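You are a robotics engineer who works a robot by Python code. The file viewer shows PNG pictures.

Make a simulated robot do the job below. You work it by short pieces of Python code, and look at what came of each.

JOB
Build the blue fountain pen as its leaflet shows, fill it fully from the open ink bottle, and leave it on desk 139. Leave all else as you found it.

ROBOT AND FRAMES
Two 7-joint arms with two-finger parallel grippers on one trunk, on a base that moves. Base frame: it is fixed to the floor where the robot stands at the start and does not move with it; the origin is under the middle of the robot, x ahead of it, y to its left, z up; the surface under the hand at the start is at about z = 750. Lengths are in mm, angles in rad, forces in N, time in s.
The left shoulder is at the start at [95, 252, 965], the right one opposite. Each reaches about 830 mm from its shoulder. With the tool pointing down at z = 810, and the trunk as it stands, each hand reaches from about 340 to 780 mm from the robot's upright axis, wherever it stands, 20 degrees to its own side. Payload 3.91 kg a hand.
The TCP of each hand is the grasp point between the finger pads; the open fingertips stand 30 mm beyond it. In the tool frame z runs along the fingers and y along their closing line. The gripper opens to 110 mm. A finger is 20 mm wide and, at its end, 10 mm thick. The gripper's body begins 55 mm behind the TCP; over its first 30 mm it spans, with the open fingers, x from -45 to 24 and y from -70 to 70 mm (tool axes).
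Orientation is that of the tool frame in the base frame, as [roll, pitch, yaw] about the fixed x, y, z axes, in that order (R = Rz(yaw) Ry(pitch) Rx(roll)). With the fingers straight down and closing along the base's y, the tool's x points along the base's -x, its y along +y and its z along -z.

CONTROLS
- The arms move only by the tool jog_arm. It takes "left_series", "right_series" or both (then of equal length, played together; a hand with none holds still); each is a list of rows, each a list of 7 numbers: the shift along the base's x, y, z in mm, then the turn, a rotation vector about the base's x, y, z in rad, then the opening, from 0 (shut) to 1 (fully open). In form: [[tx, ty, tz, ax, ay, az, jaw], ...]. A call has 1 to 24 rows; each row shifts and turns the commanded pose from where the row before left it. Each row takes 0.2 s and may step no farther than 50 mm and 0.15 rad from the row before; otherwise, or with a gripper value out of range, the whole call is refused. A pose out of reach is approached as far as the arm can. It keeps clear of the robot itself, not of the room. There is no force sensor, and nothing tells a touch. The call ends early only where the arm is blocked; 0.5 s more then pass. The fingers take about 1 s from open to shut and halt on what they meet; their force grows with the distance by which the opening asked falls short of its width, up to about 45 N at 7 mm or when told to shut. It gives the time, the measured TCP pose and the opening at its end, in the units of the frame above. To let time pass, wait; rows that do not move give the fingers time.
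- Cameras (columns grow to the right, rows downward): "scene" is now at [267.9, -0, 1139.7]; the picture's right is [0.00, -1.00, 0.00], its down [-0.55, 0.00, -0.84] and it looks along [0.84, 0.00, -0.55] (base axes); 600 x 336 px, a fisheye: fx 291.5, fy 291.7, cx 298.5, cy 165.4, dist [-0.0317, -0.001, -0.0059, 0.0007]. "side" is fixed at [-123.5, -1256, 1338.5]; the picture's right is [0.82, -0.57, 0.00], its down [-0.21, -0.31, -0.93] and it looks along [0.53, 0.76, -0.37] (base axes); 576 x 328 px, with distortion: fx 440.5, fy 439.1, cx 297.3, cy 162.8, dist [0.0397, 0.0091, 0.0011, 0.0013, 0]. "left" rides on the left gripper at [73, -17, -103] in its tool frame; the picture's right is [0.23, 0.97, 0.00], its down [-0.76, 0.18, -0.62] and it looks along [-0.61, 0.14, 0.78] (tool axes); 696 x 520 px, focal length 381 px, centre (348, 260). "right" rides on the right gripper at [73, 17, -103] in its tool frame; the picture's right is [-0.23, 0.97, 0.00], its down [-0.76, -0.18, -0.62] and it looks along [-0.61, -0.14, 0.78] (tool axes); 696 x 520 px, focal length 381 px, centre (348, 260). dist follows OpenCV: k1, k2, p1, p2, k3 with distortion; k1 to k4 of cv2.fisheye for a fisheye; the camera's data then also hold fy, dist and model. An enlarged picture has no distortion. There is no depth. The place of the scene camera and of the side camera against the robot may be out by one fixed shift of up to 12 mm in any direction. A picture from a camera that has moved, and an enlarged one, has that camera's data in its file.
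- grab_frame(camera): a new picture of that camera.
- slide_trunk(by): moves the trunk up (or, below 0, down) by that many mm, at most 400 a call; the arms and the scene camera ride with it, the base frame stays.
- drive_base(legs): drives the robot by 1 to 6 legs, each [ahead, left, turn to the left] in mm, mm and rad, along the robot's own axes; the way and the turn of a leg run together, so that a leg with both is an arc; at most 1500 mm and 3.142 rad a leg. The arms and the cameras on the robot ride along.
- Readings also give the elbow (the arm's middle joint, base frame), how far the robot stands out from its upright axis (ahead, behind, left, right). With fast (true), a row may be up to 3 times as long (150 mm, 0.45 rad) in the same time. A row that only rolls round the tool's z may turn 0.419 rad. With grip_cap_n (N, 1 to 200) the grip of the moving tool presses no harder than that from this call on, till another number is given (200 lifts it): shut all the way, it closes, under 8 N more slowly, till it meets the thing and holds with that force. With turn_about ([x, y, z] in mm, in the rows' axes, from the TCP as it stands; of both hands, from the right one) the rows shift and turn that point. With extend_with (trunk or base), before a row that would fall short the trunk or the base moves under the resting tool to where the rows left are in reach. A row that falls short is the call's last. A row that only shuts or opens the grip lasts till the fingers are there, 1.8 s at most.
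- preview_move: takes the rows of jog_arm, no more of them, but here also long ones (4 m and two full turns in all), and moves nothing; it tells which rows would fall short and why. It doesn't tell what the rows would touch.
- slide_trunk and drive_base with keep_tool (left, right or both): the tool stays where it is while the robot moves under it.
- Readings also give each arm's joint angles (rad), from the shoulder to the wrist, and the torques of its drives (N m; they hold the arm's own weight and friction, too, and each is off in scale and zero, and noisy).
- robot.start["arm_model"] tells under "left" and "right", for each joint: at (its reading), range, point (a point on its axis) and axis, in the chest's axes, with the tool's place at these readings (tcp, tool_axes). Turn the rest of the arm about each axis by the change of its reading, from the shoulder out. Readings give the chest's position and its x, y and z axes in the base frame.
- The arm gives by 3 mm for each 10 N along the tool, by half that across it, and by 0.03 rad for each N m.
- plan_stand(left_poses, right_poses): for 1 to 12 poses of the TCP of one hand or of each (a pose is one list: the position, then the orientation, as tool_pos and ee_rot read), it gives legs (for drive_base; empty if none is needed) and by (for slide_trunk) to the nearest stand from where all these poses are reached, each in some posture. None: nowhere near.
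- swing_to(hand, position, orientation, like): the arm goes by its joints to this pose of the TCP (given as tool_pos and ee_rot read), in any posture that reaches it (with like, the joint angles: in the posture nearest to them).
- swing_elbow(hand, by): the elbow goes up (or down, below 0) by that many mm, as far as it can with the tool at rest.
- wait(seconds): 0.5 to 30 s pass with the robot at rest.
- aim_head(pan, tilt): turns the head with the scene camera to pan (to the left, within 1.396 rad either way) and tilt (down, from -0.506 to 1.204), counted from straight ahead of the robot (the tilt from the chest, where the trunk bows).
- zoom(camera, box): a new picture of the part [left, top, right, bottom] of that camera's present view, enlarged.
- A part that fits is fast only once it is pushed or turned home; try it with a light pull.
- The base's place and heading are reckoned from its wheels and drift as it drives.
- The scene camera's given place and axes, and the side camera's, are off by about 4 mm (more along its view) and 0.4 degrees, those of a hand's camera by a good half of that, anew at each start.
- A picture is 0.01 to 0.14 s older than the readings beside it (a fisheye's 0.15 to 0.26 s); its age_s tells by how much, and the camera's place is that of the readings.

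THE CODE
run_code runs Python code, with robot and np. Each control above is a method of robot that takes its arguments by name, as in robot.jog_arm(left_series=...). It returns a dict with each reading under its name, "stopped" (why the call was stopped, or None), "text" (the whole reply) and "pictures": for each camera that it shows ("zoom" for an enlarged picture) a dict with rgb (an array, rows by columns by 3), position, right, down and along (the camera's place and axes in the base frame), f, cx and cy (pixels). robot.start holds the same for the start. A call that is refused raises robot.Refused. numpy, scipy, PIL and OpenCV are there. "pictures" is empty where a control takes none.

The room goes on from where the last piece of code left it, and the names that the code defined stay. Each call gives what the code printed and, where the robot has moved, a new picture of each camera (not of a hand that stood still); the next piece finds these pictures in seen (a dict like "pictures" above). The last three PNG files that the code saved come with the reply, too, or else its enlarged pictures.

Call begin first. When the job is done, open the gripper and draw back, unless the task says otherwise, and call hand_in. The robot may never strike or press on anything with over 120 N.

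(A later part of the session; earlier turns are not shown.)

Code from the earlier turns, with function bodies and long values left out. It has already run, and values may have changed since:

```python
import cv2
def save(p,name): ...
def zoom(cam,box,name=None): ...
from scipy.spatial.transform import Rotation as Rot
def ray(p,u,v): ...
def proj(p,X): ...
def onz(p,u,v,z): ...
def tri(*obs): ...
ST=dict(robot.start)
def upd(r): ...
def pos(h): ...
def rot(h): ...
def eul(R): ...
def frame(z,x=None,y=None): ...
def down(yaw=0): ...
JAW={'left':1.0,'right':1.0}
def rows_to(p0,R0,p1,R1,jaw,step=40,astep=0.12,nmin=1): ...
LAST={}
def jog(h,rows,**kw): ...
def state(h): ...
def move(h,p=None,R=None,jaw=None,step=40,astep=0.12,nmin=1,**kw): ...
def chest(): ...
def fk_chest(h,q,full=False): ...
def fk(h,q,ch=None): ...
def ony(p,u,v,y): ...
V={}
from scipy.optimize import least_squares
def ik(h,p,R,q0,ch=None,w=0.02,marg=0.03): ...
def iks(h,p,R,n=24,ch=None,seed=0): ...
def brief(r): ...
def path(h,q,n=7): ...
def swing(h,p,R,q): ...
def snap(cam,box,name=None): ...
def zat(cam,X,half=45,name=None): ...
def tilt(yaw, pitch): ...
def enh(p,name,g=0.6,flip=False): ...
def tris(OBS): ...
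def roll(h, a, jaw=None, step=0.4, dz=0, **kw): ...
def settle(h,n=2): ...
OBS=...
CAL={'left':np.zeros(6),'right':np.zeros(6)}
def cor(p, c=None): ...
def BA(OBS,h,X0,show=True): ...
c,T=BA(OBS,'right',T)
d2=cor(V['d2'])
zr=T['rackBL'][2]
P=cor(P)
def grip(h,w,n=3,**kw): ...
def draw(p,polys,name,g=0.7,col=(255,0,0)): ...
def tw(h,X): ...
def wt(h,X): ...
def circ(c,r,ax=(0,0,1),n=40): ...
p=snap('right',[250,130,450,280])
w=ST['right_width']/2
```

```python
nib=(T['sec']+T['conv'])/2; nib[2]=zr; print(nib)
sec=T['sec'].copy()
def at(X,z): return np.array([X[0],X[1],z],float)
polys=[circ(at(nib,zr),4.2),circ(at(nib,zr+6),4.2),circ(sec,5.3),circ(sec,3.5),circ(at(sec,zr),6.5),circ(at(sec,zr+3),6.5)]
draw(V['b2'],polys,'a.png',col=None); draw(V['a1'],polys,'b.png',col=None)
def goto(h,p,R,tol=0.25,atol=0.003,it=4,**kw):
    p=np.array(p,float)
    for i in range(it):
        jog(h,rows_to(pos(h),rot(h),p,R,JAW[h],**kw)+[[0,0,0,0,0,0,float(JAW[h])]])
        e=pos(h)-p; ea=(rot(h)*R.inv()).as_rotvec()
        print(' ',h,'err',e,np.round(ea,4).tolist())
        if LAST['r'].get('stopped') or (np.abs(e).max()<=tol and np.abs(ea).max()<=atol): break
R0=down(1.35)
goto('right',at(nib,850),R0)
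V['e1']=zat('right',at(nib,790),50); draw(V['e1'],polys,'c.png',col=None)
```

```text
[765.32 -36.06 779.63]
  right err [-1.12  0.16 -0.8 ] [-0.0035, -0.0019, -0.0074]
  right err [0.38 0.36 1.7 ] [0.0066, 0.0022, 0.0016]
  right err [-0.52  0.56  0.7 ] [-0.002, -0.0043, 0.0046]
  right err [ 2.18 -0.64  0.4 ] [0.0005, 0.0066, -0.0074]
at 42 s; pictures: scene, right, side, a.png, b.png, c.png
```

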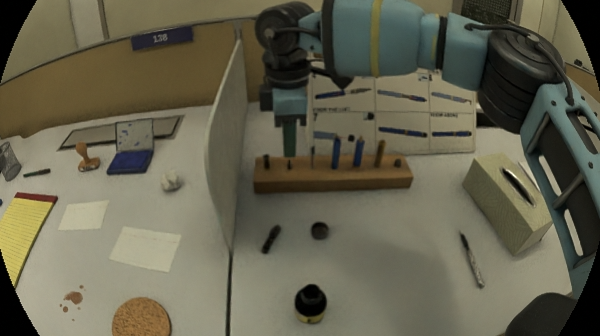

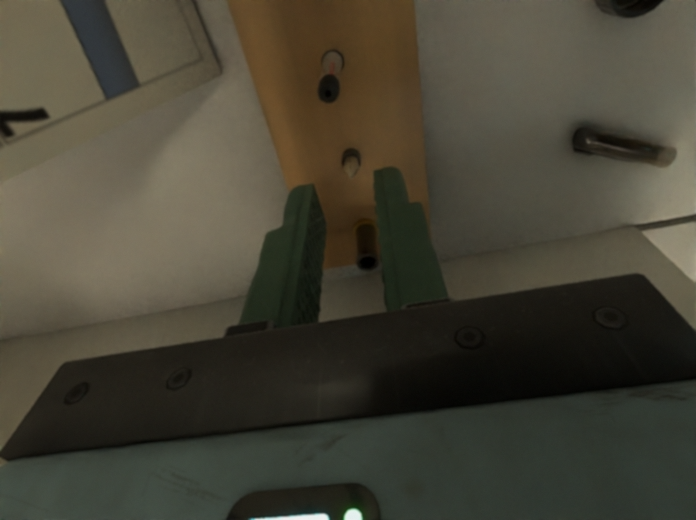

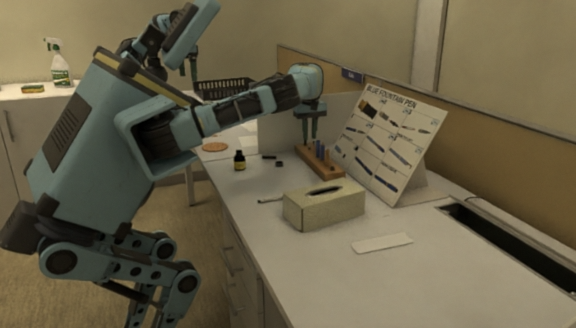

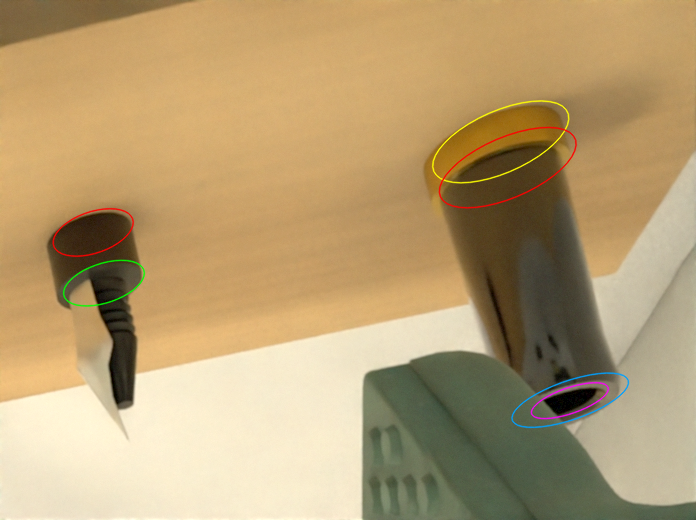

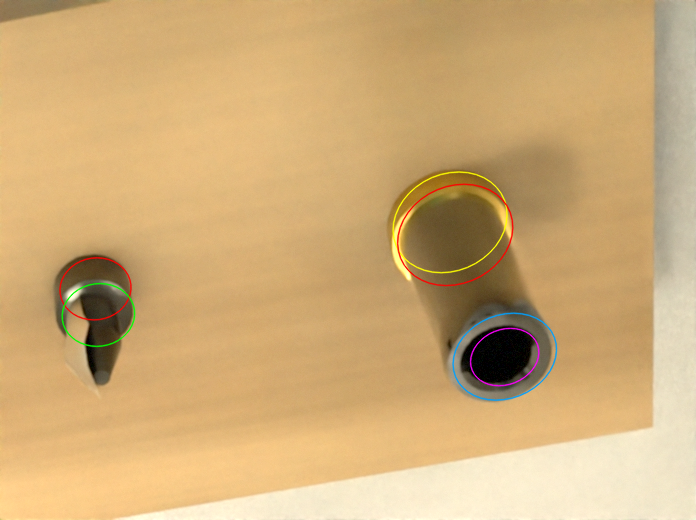

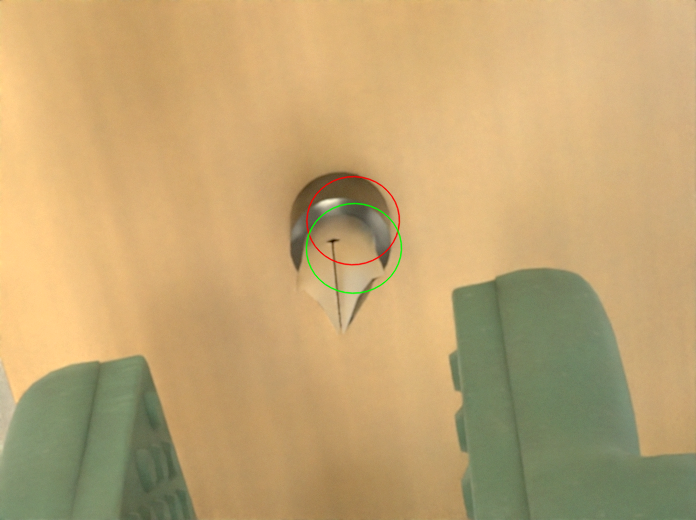

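```python
def show(h,R=None):
    print(round(ST['time'],1),pos(h),np.round((rot(h)*(R or R0).inv()).as_rotvec(),4).tolist(),ST[h+'_joint angles'],ST['chest position'],ST['robot x, y, heading'])
show('right')
upd(robot.wait(seconds=1)); show('right')
upd(robot.wait(seconds=1)); show('right')
J=JAW['right']
jog('right',[[0,0,0,0,0,0,J]]); show('right')
jog('right',[[0,0,0,0,0,0,J]]*3); show('right')
for d in([-1,0,0],[-1,0,0],[-1,0,0],[1,0,0],[0,0.5,0],[0,0.5,0],[0,-0.5,0],[0,0,-1],[0,0,-1],[0,0,1]):
    jog('right',[[*d,0,0,0,J]]+[[0,0,0,0,0,0,J]]*2); print(d,end=' '); show('right')
```

```text
42.2 [767.5 -36.7 850.4] [0.0005, 0.0066, -0.0074] [2.51, 0.319, -1.881, 1.14, -1.227, 1.497, 2.56] [197.9, 101.9, 983.0] [117.6, 103.3, -0.002]
43.2 [767.2 -36.4 850.6] [0.0005, 0.0066, -0.0074] [2.51, 0.318, -1.881, 1.141, -1.227, 1.497, 2.56] [197.9, 101.9, 983.0] [117.6, 103.3, -0.002]
44.2 [767.2 -36.4 850.6] [0.0005, 0.0066, -0.0074] [2.51, 0.318, -1.881, 1.141, -1.227, 1.497, 2.56] [197.9, 101.9, 983.0] [117.6, 103.3, -0.002]
44.5 [767.2 -36.4 850.6] [0.0005, 0.0066, -0.0074] [2.51, 0.318, -1.881, 1.141, -1.227, 1.497, 2.56] [197.9, 101.9, 983.0] [117.6, 103.3, -0.002]
45.2 [767.2 -36.4 850.6] [0.0005, 0.0066, -0.0074] [2.51, 0.318, -1.881, 1.141, -1.227, 1.497, 2.56] [197.9, 101.9, 983.0] [117.6, 103.3, -0.002]
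[-1, 0, 0] 45.9 [765.8 -35.1 851.3] [0.0005, 0.0067, -0.0064] [2.512, 0.319, -1.881, 1.148, -1.227, 1.496, 2.564] [197.9, 101.9, 983.0] [117.6, 103.3, -0.002]
[-1, 0, 0] 46.6 [764.4 -35.6 850.8] [0.0005, 0.0066, -0.0074] [2.515, 0.323, -1.881, 1.157, -1.227, 1.497, 2.571] [197.8, 101.9, 983.0] [117.6, 103.3, -0.002]
[-1, 0, 0] 47.3 [763.3 -35.4 850.6] [0.0005, 0.0066, -0.0074] [2.513, 0.325, -1.881, 1.162, -1.227, 1.494, 2.574] [197.9, 101.9, 983.0] [117.6, 103.3, -0.002]
[1, 0, 0] 48.0 [763.8 -34.1 849.8] [0.0005, 0.0066, -0.0074] [2.513, 0.323, -1.881, 1.157, -1.227, 1.496, 2.571] [197.9, 101.9, 983.0] [117.6, 103.3, -0.002]
[0, 0.5, 0] 48.7 [764.2 -32.9 851.6] [0.0005, 0.0066, -0.0074] [2.513, 0.321, -1.881, 1.154, -1.227, 1.497, 2.571] [197.9, 101.8, 983.0] [117.6, 103.3, -0.002]
[0, 0.5, 0] 49.4 [764.2 -32.9 851.6] [0.0005, 0.0066, -0.0074] [2.513, 0.321, -1.881, 1.154, -1.227, 1.497, 2.571] [197.9, 101.9, 983.0] [117.6, 103.3, -0.002]
[0, -0.5, 0] 50.1 [764.8 -35.  850.7] [0.0005, 0.0066, -0.0074] [2.513, 0.321, -1.881, 1.15, -1.227, 1.497, 2.567] [197.9, 101.9, 983.0] [117.6, 103.3, -0.002]
[0, 0, -1] 50.9 [765.4 -34.8 850. ] [0.0005, 0.0066, -0.0074] [2.512, 0.319, -1.881, 1.15, -1.227, 1.497, 2.567] [197.9, 101.8, 983.0] [117.6, 103.3, -0.002]
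[0, 0, -1] 51.6 [764.8 -33.8 848.5] [0.0005, 0.0066, -0.0074] [2.51, 0.321, -1.881, 1.15, -1.229, 1.496, 2.567] [197.9, 101.9, 983.0] [117.6, 103.3, -0.002]
[0, 0, 1] 52.3 [764.7 -35.7 851. ] [0.0005, 0.0066, -0.0074] [2.512, 0.321, -1.881, 1.15, -1.227, 1.497, 2.567] [197.9, 101.9, 983.0] [117.6, 103.3, -0.002]
at 52 s; pictures: scene, side
```

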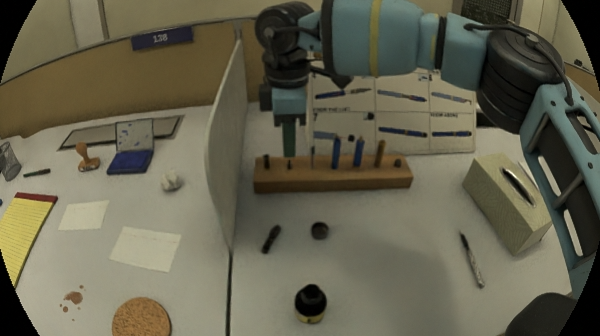

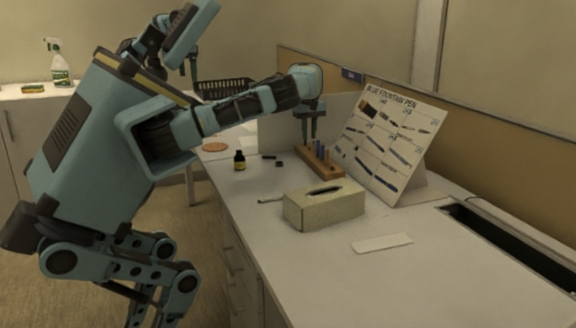

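```python
def camtool(h,p):
    Rc=np.c_[p['right'],p['down'],p['along']]
    return np.array(p['position']),Rc
def nibuv():
    p=snap('right',[290,110,410,200]); return p
ims=[]; cum=np.zeros(3)
for d in([0,0,0],[0.5,0,0],[0.5,0,0],[0,-0.5,0],[0,-0.5,0],[0,0,-1],[-0.5,0,0],[0,0.5,0]):
    jog('right',[[*d,0,0,0,J]]+[[0,0,0,0,0,0,J]]*1); cum+=d
    p=nibuv(); ims.append(p)
    g0=cv2.cvtColor(ims[0]['rgb'],cv2.COLOR_RGB2GRAY).astype(np.float32); g=cv2.cvtColor(p['rgb'],cv2.COLOR_RGB2GRAY).astype(np.float32)
    t=g0[220:400,290:420]; m=cv2.matchTemplate(g,t,cv2.TM_CCOEFF_NORMED); _,mx,_,l=cv2.minMaxLoc(m)
    print(cum,'read-cum',pos('right')-cum,'cam-cum',p['position']-cum,np.round(p['along'],4).tolist(),'fk',fk('right',ST['right_joint angles'])[0]-cum,'shift',np.array(l)-[290,220],round(mx,2),'pred',proj(p,at(nib,786))-proj(ims[0],at(nib,786)))
save(ims[-1],'a.png')
```

```text
[0. 0. 0.] read-cum [764.7 -35.7 851. ] cam-cum [ 733.4 -105.4  953.9] [0.2699, 0.5599, -0.7834] fk [765.82 -35.58 850.81] shift [0 0] 1.0 pred [0. 0.]
[0.5 0.  0. ] read-cum [764.2 -35.6 850.9] cam-cum [ 732.9 -105.4  953.8] [0.2698, 0.5599, -0.7834] fk [765.32 -35.58 850.81] shift [-1  0] 0.99 pred [-0.07  0.52]
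[1. 0. 0.] read-cum [763.9 -34.8 850.5] cam-cum [ 732.3 -101.8  953.1] [0.2693, 0.5594, -0.784] fk [765.22 -34.37 851.3 ] shift [ -1 -12] 0.98 pred [-20.91 -30.86]
[ 1.  -0.5  0. ] read-cum [765.1 -35.  850.4] cam-cum [ 733.5 -102.4  954.4] [0.2698, 0.5571, -0.7855] fk [766.32 -35.42 850.64] shift [14 -1] 0.98 pred [  1.66 -26.74]
[ 1. -1.  0.] read-cum [764.4 -34.3 851.1] cam-cum [ 731.7 -102.9  953.5] [0.2687, 0.5603, -0.7836] fk [765.57 -35.26 850.29] shift [13 11] 0.97 pred [-18.34  -9.18]
[ 1. -1. -1.] read-cum [764.9 -34.1 851.4] cam-cum [ 733.2 -104.   952.7] [0.2697, 0.5584, -0.7844] fk [765.46 -35.2  850.91] shift [13 15] 0.98 pred [8.89 7.47]
[ 0.5 -1.  -1. ] read-cum [765.4 -34.2 851.3] cam-cum [ 733.6 -104.1  952.6] [0.2697, 0.5584, -0.7844] fk [765.96 -35.2  850.91] shift [14 16] 0.98 pred [8.24 9.64]
[ 0.5 -0.5 -1. ] read-cum [765.4 -34.7 851.3] cam-cum [ 733.7 -104.6  952.6] [0.2698, 0.5584, -0.7844] fk [765.96 -35.6  850.91] shift [14 16] 0.98 pred [9.45 8.84]
at 57 s; pictures: scene, side, a.png
```

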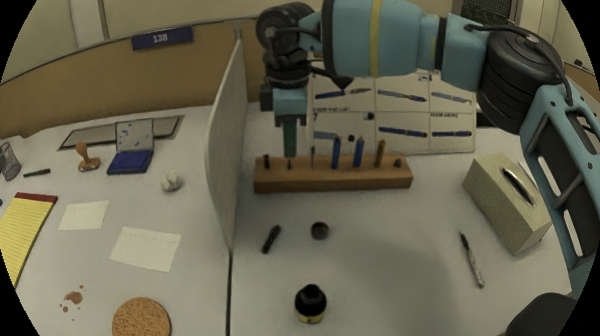

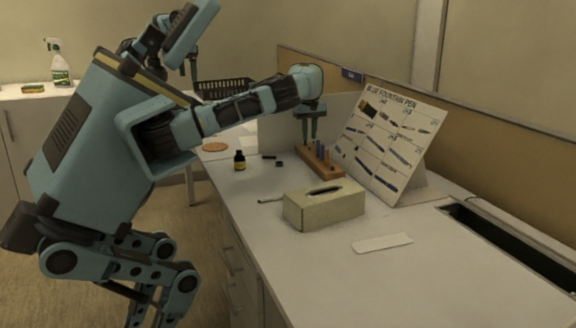

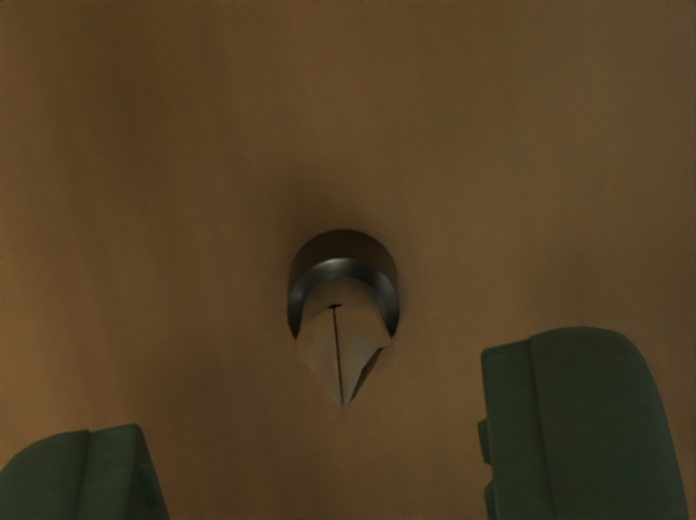

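```python
SAMP={'left':[],'right':[]}
def rawpos(h): return np.array(ST[h+'_tool_pos'],float)
def rawrot(h): return Rot.from_euler('xyz',ST[h+'_ee_rot'])
EST={}
def refresh():
    for h in('left','right'):
        q=np.array(ST[h+'_joint angles']); p,Rt,_,_=fk(h,q); U,_,Vt=np.linalg.svd(Rt); R=Rot.from_matrix(U@Vt)
        s=SAMP[h]; rp=rawpos(h); rr=np.array(ST[h+'_ee_rot'])
        newp=not s or np.linalg.norm(s[-1]['rp']-rp)>0.45; newr=not s or np.abs(s[-1]['rr']-rr).max()>0.0015
        if newp or newr: s.append(dict(q=q,rp=rp,rr=rr,dp=rp-p,dr=(rawrot(h)*R.inv()).as_rotvec(),np=newp,nr=newr))
        Q=np.array([a['q'] for a in s]); k=np.exp(-(((Q-q)*[1,1,1,1,1,1,0.3])**2).sum(1)/(2*0.35**2))+1e-3
        wp=k*[a['np'] for a in s]; wr=k*[a['nr'] for a in s]
        dp=(wp[:,None]*np.array([a['dp'] for a in s])).sum(0)/(wp.sum()+0.7); dr=(wr[:,None]*np.array([a['dr'] for a in s])).sum(0)/(wr.sum()+3)
        EST[h]=(p+dp,Rot.from_rotvec(dr)*R)
def upd(r):
    for k,v in r.items():
        if k not in('pictures','text'): ST[k]=v
    refresh(); return r
def pos(h): return EST[h][0].copy()
def rot(h): return EST[h][1]
refresh()
# mean mount of the right camera from all views so far
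vs=[p for p in list(V.values())+ims if p.get('cam')=='right']
Rm=Rot.from_matrix([p['tR'].inv().as_matrix()@np.c_[p['right'],p['down'],p['along']] for p in vs]).mean()
print(Rm.as_matrix().T.round(4).tolist(), np.mean([p['tR'].inv().apply(p['position']-p['tp']) for p in vs],0))
Mr=Rm.as_matrix(); F=np.diag([1,-1,1.]); Ml=F@Mr@np.diag([-1,1,1.])
MOUNT={'right':(np.array([73,17,-103.]),Mr),'left':(np.array([73,-17,-103.]),Ml)}; print(Ml.T.round(3).tolist())
def fixcam(p,cam):
    p=dict(p); p['cam']=cam
    if cam in MOUNT:
        t,M=MOUNT[cam]; p['tp']=pos(cam); p['tR']=rot(cam); p['given']=p['position']
        p['position']=p['tp']+p['tR'].apply(t); A=p['tR'].as_matrix()@M
        p['right'],p['down'],p['along']=A[:,0],A[:,1],A[:,2]
    return p
def snap(cam,box,name=None): return fixcam(zoom(cam,box,name),cam)
def full(cam): return fixcam(robot.grab_frame(camera=cam)['pictures'][cam],cam)
def step(h,d=(0,0,0),a=(0,0,0),n=1,rest=2,**kw):
    J=float(JAW[h]); d=np.array(d,float)/n; a=np.array(a,float)/n
    return jog(h,[[*map(float,d),*map(float,a),J]]*n+[[0,0,0,0,0,0,J]]*rest,**kw)
def go(h,p=None,R=None,step=30,astep=0.12,nmin=1,rest=2,**kw):
    p=pos(h) if p is None else np.array(p,float); R=rot(h) if R is None else R
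    jog(h,rows_to(pos(h),rot(h),p,R,JAW[h],step,astep,nmin)+[[0,0,0,0,0,0,float(JAW[h])]]*rest,**kw)
    print(h,'at',pos(h),'err',pos(h)-p,np.round((rot(h)*R.inv()).as_rotvec(),4).tolist(),'raw',rawpos(h)-pos(h),'w',ST[h+'_width'])
go('right',at(nib,830),R0,step=10)
go('right',at(nib,818),R0,step=6)
p=zat('right',at(nib,790),45); V['e2']=p; w=ST['right_width']/2
draw(p,[circ(at(nib,zr),4.5),circ(at(nib,zr+6),4.5)]+[tw('right',[[10,s*w,-10],[10,s*w,30],[-10,s*w,30],[-10,s*w,-10]]) for s in(1,-1)],'a.png',col=None)
```

```text
[[-0.2265, 0.974, 0.0008], [-0.762, -0.1767, -0.623], [-0.6066, -0.1417, 0.7822]] [  73.24   16.42 -102.62]
[[0.226, 0.974, -0.001], [-0.762, 0.177, -0.623], [-0.607, 0.142, 0.782]]
right at [765.6  -35.64 829.1 ] err [ 0.28  0.42 -0.9 ] [-0.0032, -0.0019, 0.004] raw [-1.4  -0.66 -0.8 ] w 21.5
right at [765.13 -36.9  819.43] err [-0.19 -0.85  1.43] [0.0029, -0.0018, -0.0031] raw [ 1.27 -0.4  -0.23] w 21.5
at 59 s; pictures: scene, right, side, a.png
```

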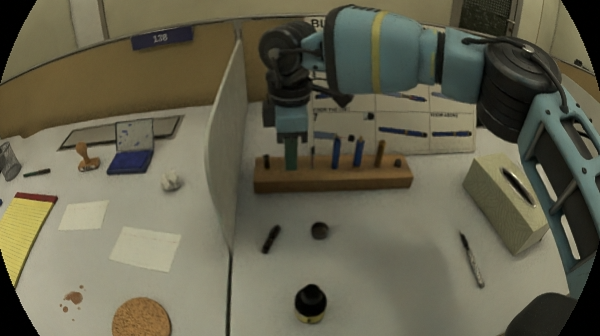

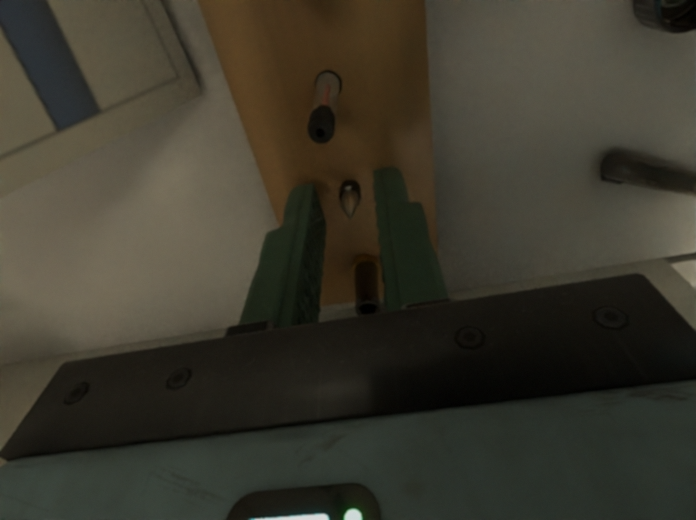

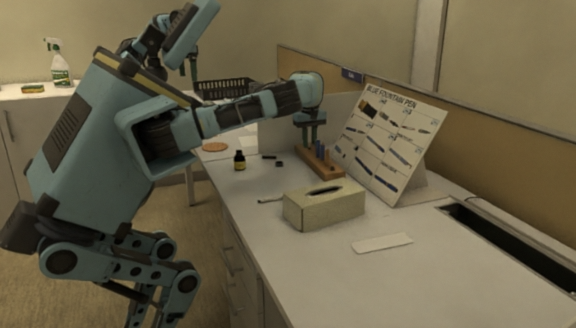

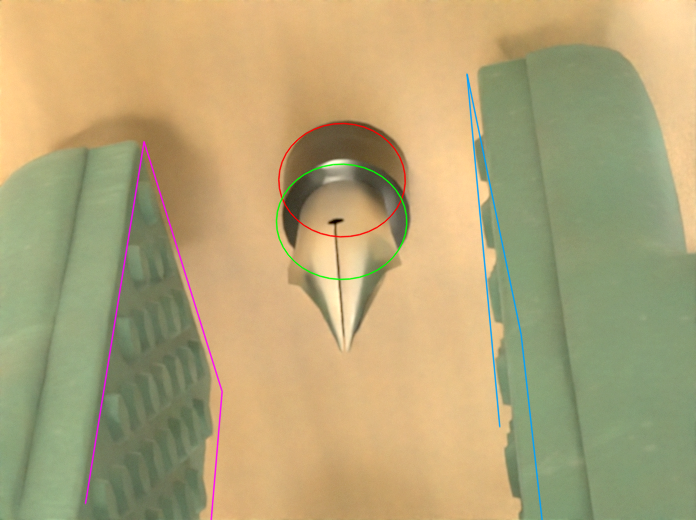

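```python
go('right',at(nib,811.0),R0,step=4)
p=zat('right',at(nib,790),45); V['e3']=p; w=ST['right_width']/2
draw(p,[circ(at(nib,zr),4.5),circ(at(nib,zr+6),4.5)]+[tw('right',[[10,s*w,-10],[10,s*w,30],[-10,s*w,30],[-10,s*w,-10]]) for s in(1,-1)],'a.png',col=None)
enh(zat('scene',at(nib,790),25),'b.png')
print(ST['right_joint torques'])
```

```text
right at [764.9  -35.36 810.63] err [-0.42  0.7  -0.37] [0.0001, -0.0031, -0.0045] raw [-0.7   1.76 -0.23] w 21.5
[21.02, 0.98, 7.13, -2.36, -0.02, -0.09, -0.01]
at 60 s; pictures: scene, right, side, a.png, b.png
```

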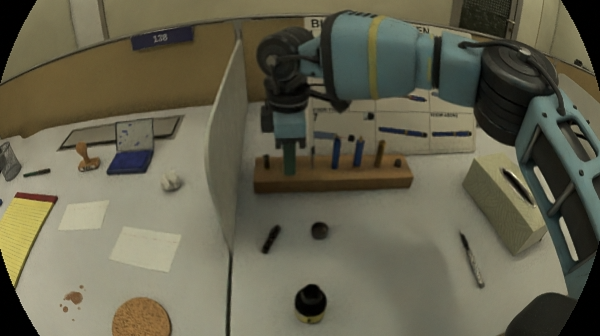

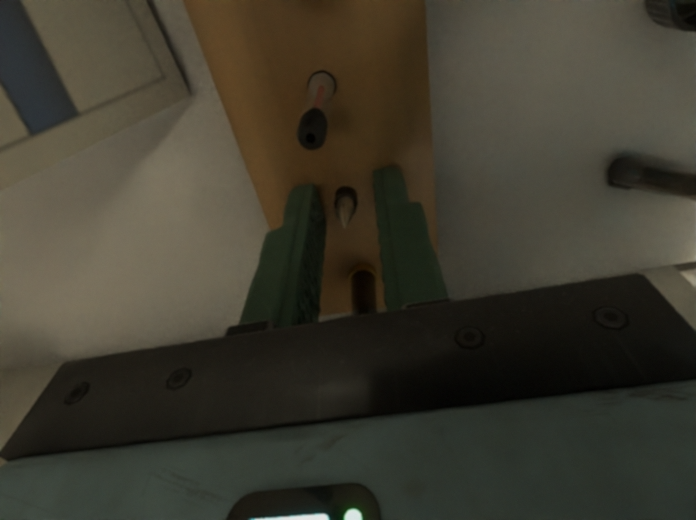

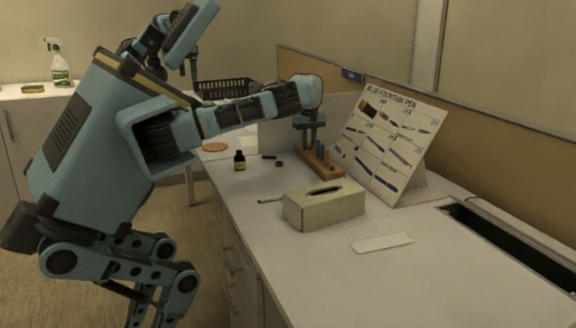

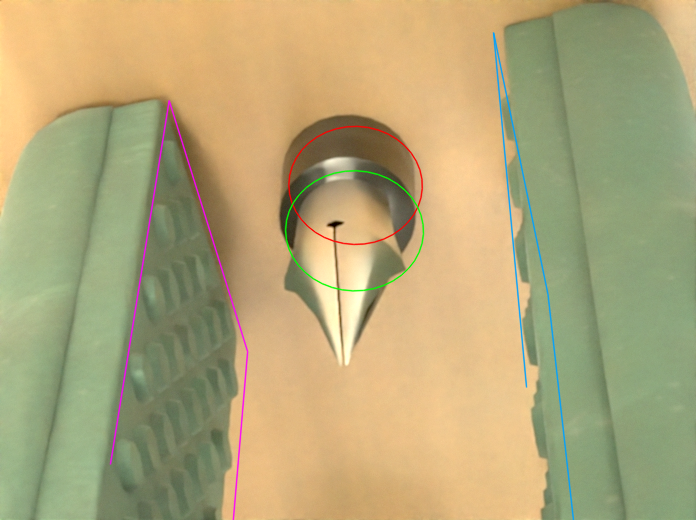

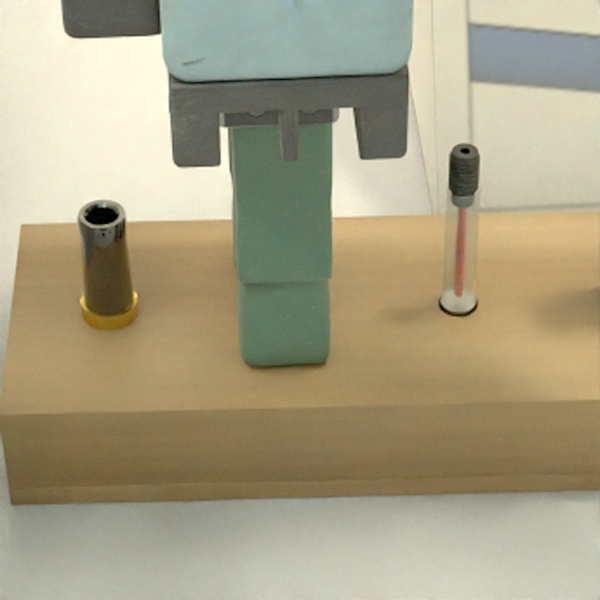

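```python
grip('right',0,n=2,grip_cap_n=30)
BOXR=[290,150,410,240]
V['g1']=snap('right',BOXR); enh(V['g1'],'a.png')
step('right',[0,0,24],n=8); print(pos('right'),ST['right_width'])
step('right',[0,0,31],n=3); print(pos('right'),ST['right_width'])
V['g2']=snap('right',BOXR); enh(V['g2'],'b.png')
V['g3']=zat('scene',tw('right',[0,0,40]),25); enh(V['g3'],'c.png')
```

```text
right width 7.7 [765.32 -34.45 811.19]
[763.89 -34.94 833.22] 7.7
[765.04 -35.98 864.06] 7.7
at 64 s; pictures: scene, right, side, a.png, b.png, c.png
```

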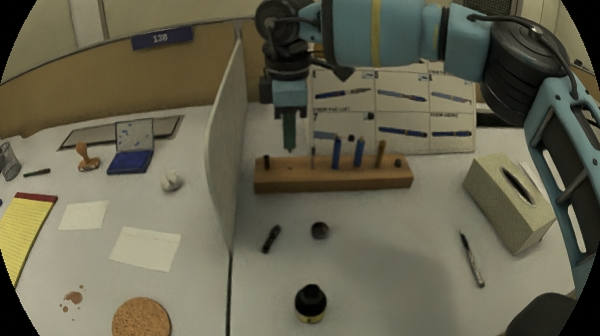

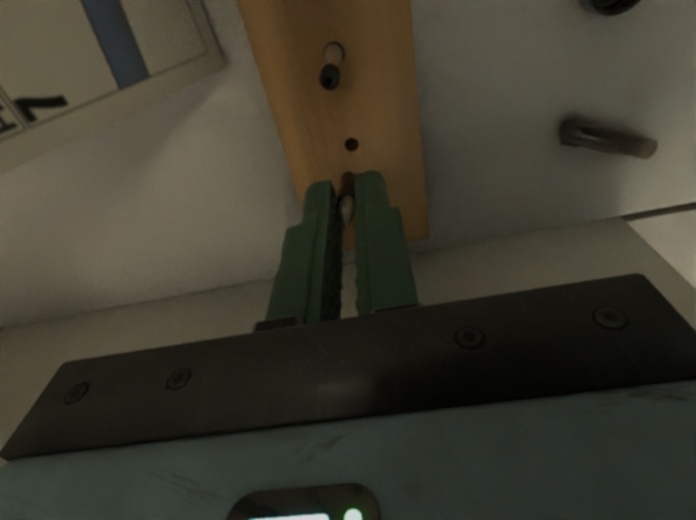

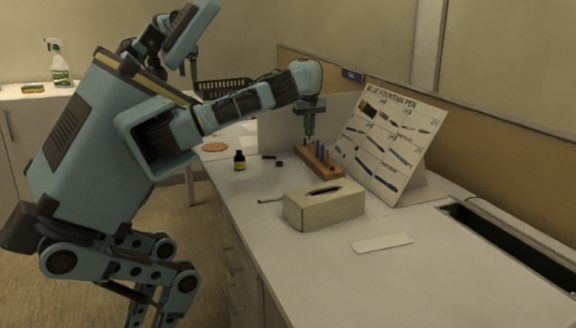

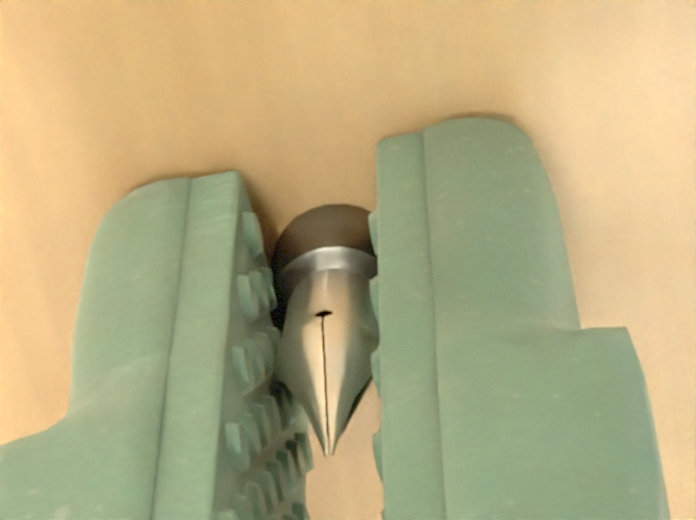

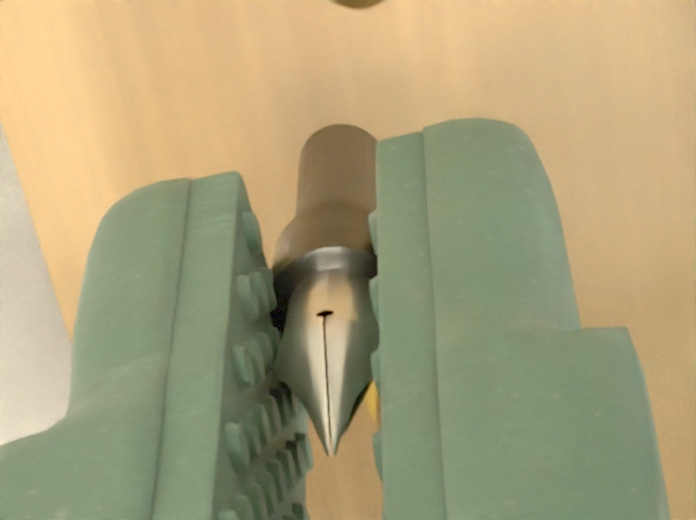

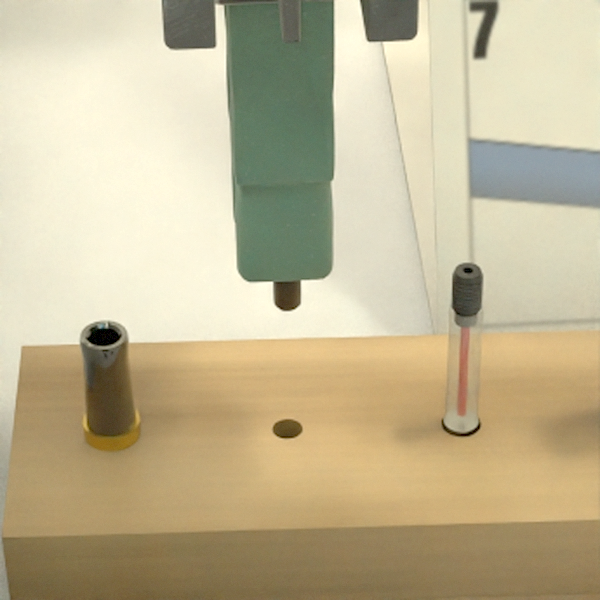

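```python
def tcirc(p,c,r,ax=(0,0,1)): return p['tp']+p['tR'].apply(circ(c,r,ax))
p=V['g2']; nx=1.3
draw(p,[tcirc(p,[nx,0,31],4.5),tcirc(p,[nx,0,25.3],4.5),tcirc(p,[nx,0,46],3.1)],'a.png',col=None)
tgt=at(sec,862)-R0.apply([nx,0,0])
go('right',at(tgt,865),R0,step=10)
go('right',at(tgt,861),R0,step=10)
p=snap('right',BOXR); V['h1']=p
draw(p,[tcirc(p,[nx,0,46],3.1),circ(sec,5.3),circ(sec,3.4)],'b.png',col=None)
V['h2']=zat('scene',at(sec,815),25); enh(V['h2'],'c.png')
```

```text
right at [776.42   5.2  865.45] err [-0.01 -0.06  0.45] [-0.0016, 0.0025, 0.0058] raw [-0.12  1.1  -0.35] w 7.7
right at [776.44   5.94 861.88] err [0.01 0.69 0.88] [0.0014, 0.0012, -0.0035] raw [-0.24  0.86 -0.08] w 7.7
at 67 s; pictures: scene, right, side, a.png, b.png, c.png
```

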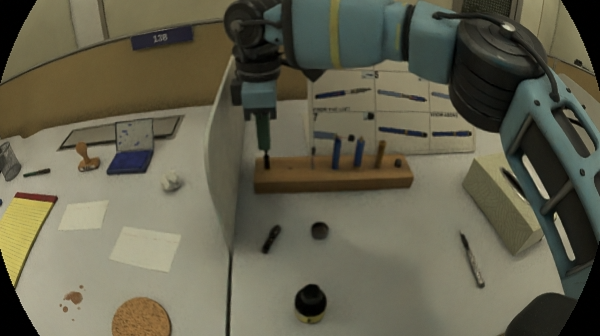

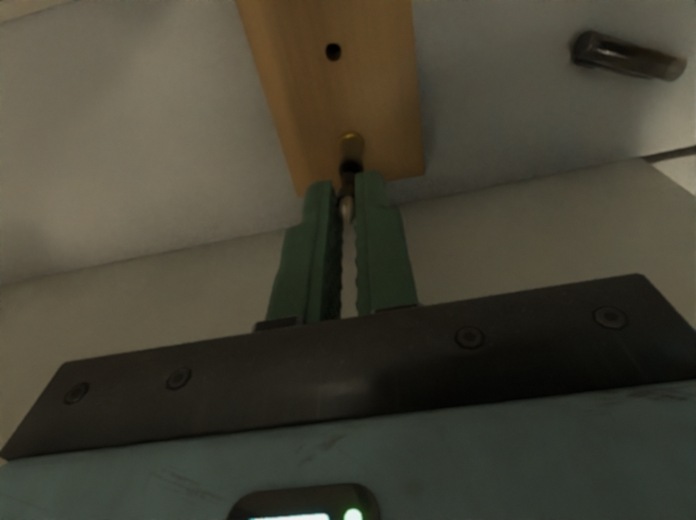

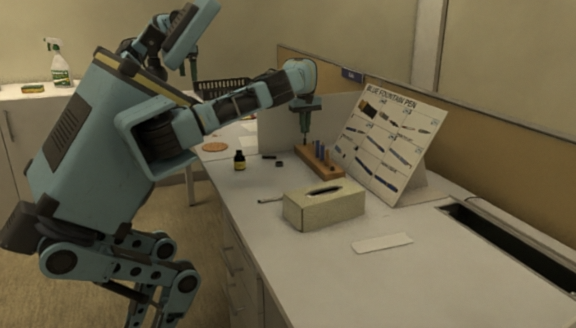

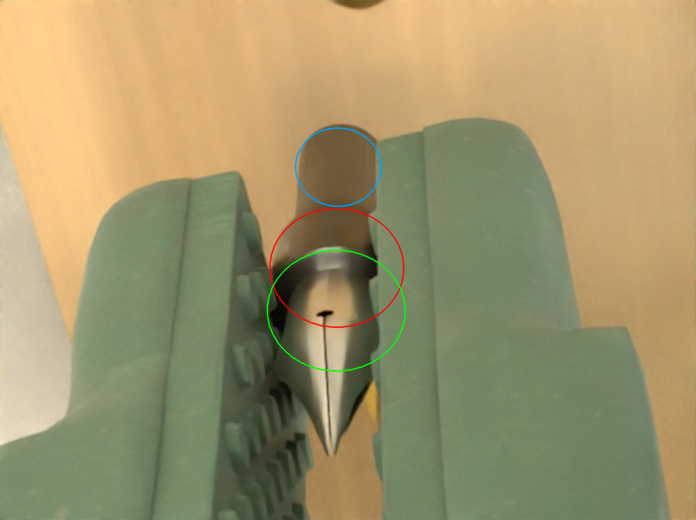

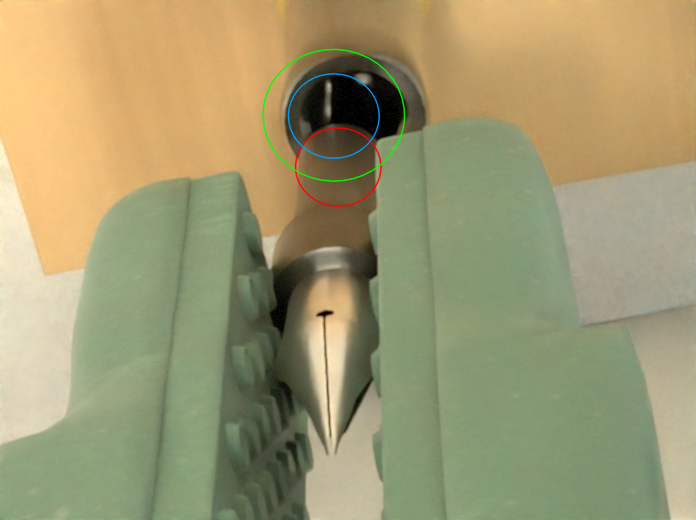

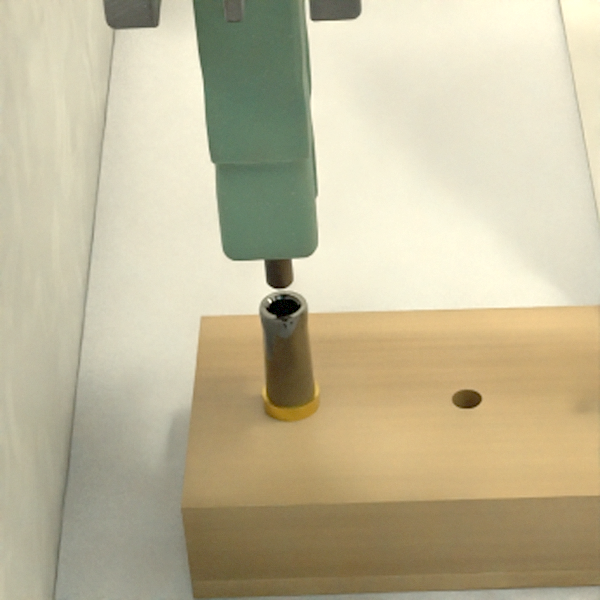

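```python
step('right',R0.apply([0.3,1.2,4.5]),n=2); print(pos('right'))
def look2(polys=(),X=None,half=25,box=None):
    p=snap('right',box or BOXR); draw(p,polys(p) if callable(polys) else polys,'a.png',col=None)
    s=zat('scene',X,half); enh(s,'b.png'); return p,s
p,s=look2(lambda p:[tcirc(p,[nx+0.3,0.1,46],3.1),circ(sec,5.3)],at(sec,812),20)
```

```text
[773.46   5.75 856.95]
at 67 s; pictures: scene, right, side, a.png, b.png
```

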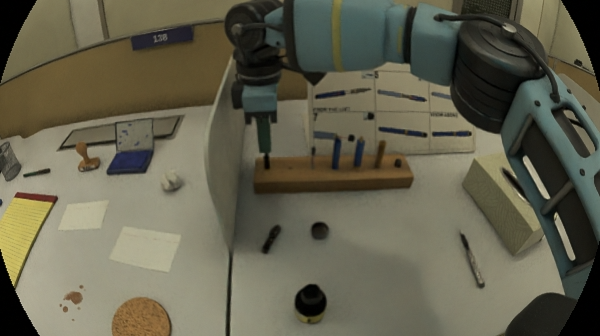

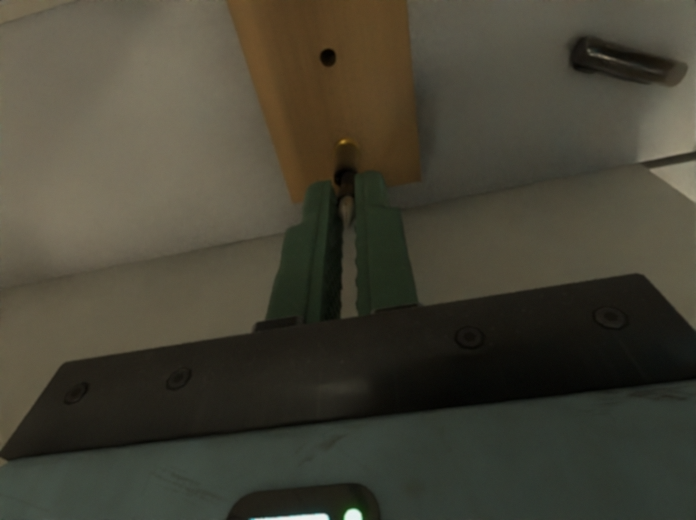

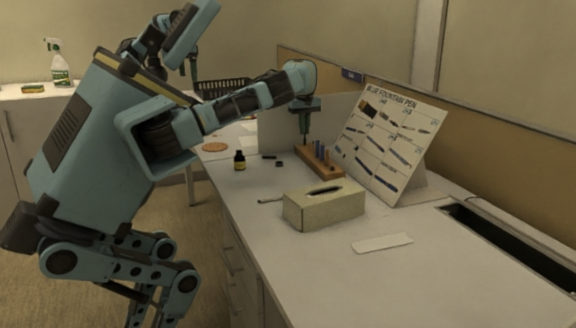

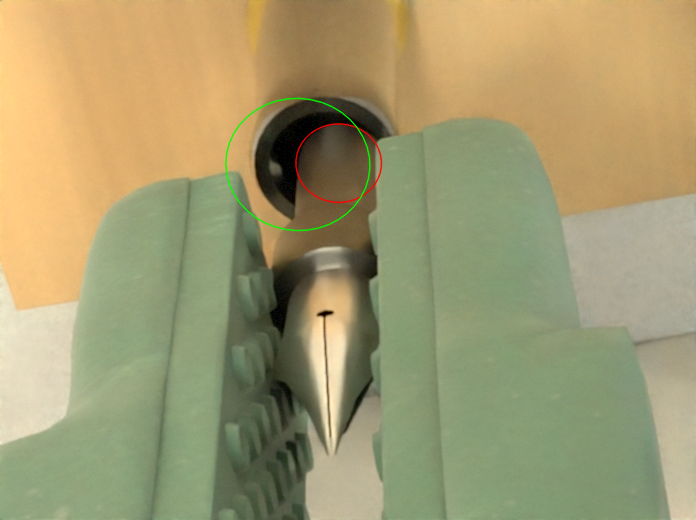

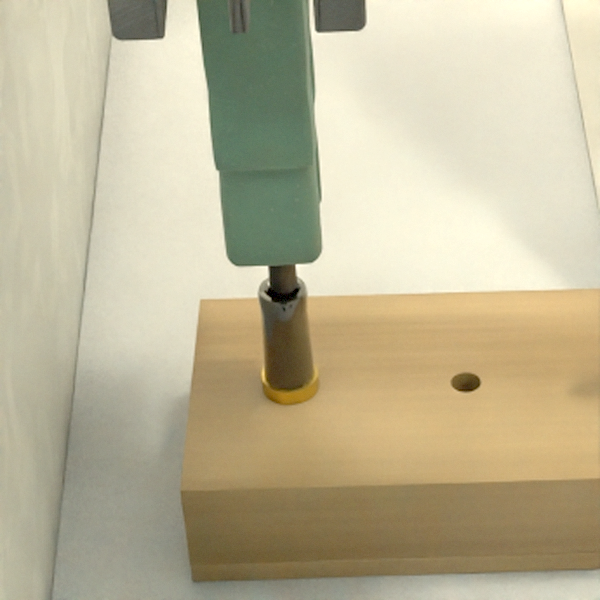

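```python
step('right',R0.apply([0,-0.7,1.0]),n=1); print(pos('right'))
p,s=look2(lambda p:[tcirc(p,[nx+0.3,0.1,46],3.1)],at(sec,812),20)
```

```text
[774.91   6.44 855.32]
at 68 s; pictures: scene, side, a.png, b.png
```

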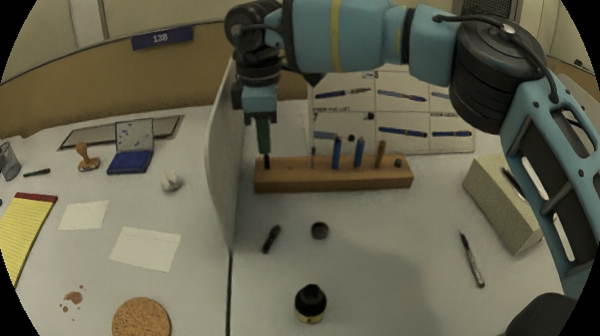

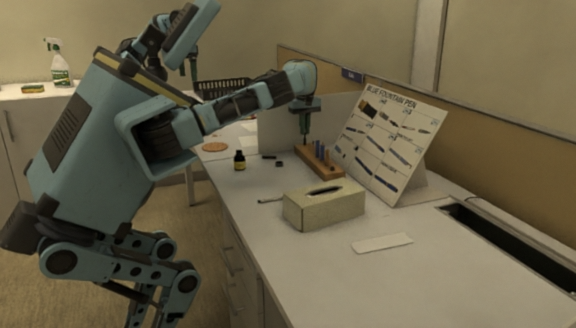

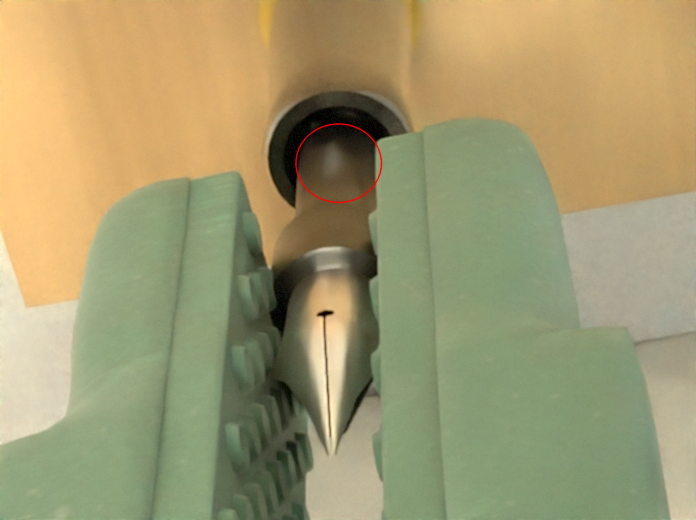

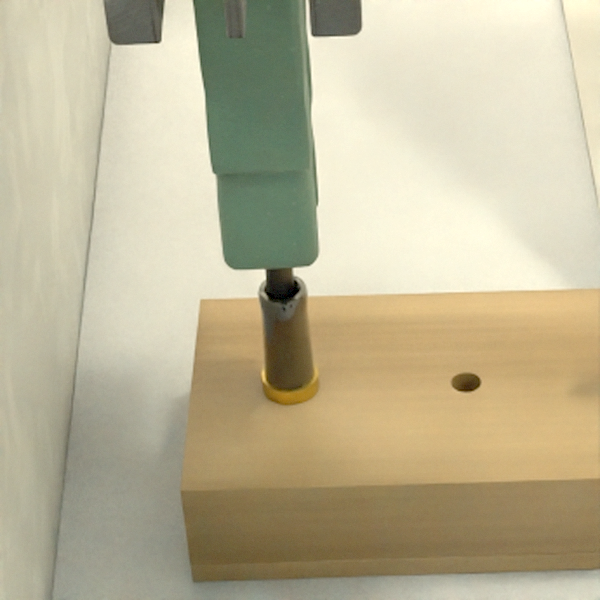

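```python
def tq(h): return np.array(ST[h+'_joint torques'])
def force(h,t0):
    # rough outside force on the tool from the change of drive torques
    p,Rt,pts,axs=fk(h,ST[h+'_joint angles']); Jv=np.array([np.cross(a,(p-c)/1000) for a,c in zip(axs,pts)])
    return np.linalg.lstsq(Jv[:4],-(tq(h)-t0)[:4],rcond=None)[0]
t0=tq('right')
step('right',R0.apply([0.3,0,1.0]),n=1); print(pos('right'),force('right',t0))
for i in range(2):
    step('right',[0,0,-2],n=2); print(pos('right'),force('right',t0))
p,s=look2(lambda p:[tcirc(p,[nx+0.3,0.1,46],3.1)],at(sec,812),20)
```

```text
[774.66   6.89 855.02] [-0.64  0.85  0.5 ]
[775.21   5.45 852.54] [-1.83 -0.74  1.26]
[775.43   4.75 851.64] [-1.04  1.    2.01]
at 71 s; pictures: scene, right, side, a.png, b.png
```

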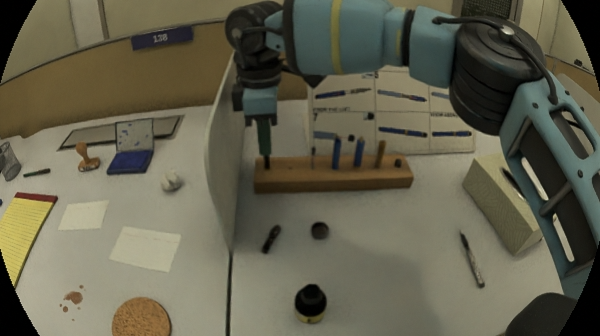

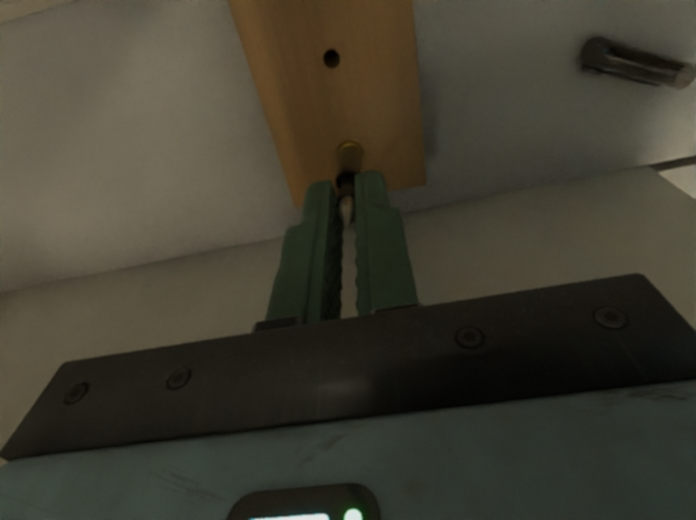

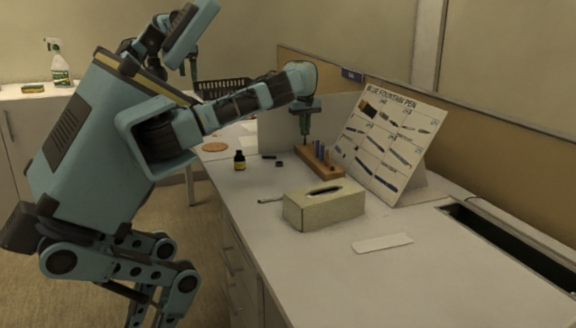

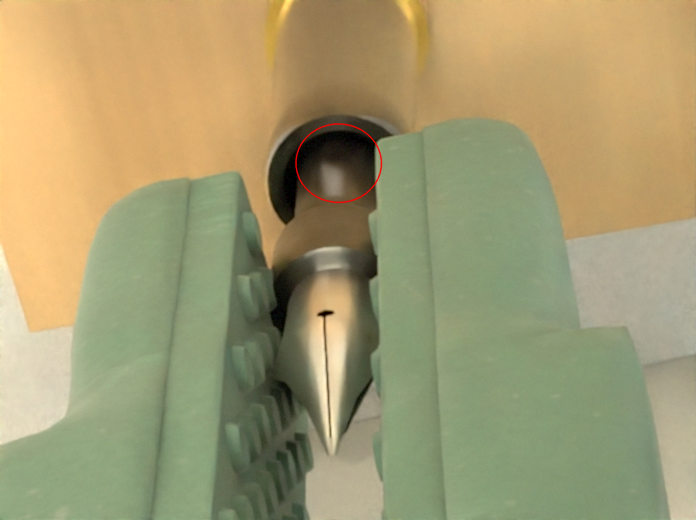

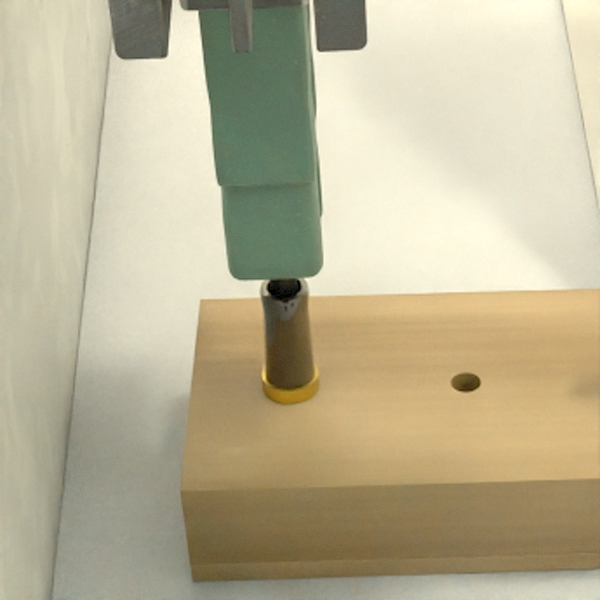

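```python
step('right',R0.apply([-0.3,0.3,2.0]),n=1); print(pos('right'),force('right',t0))
for i in range(5):
    step('right',[0,0,-2],n=1); f=force('right',t0); print(pos('right'),f)
    if f[2]>14: break
p,s=look2(lambda p:[tcirc(p,[nx+0.3,0.1,31],5.3)],at(sec,812),20)
```

```text
[774.2    5.98 850.57] [0.76 0.94 3.32]
[774.15   5.96 848.43] [-0.89  0.35  2.94]
[774.19   6.2  846.03] [1.02 0.98 4.08]
[774.44   5.54 845.49] [-0.31  0.32  5.94]
[774.65   5.7  844.95] [-1.83 -0.71  8.6 ]
[774.7    5.67 842.87] [-1.06 -0.19  7.01]
at 75 s; pictures: scene, right, side, a.png, b.png
```

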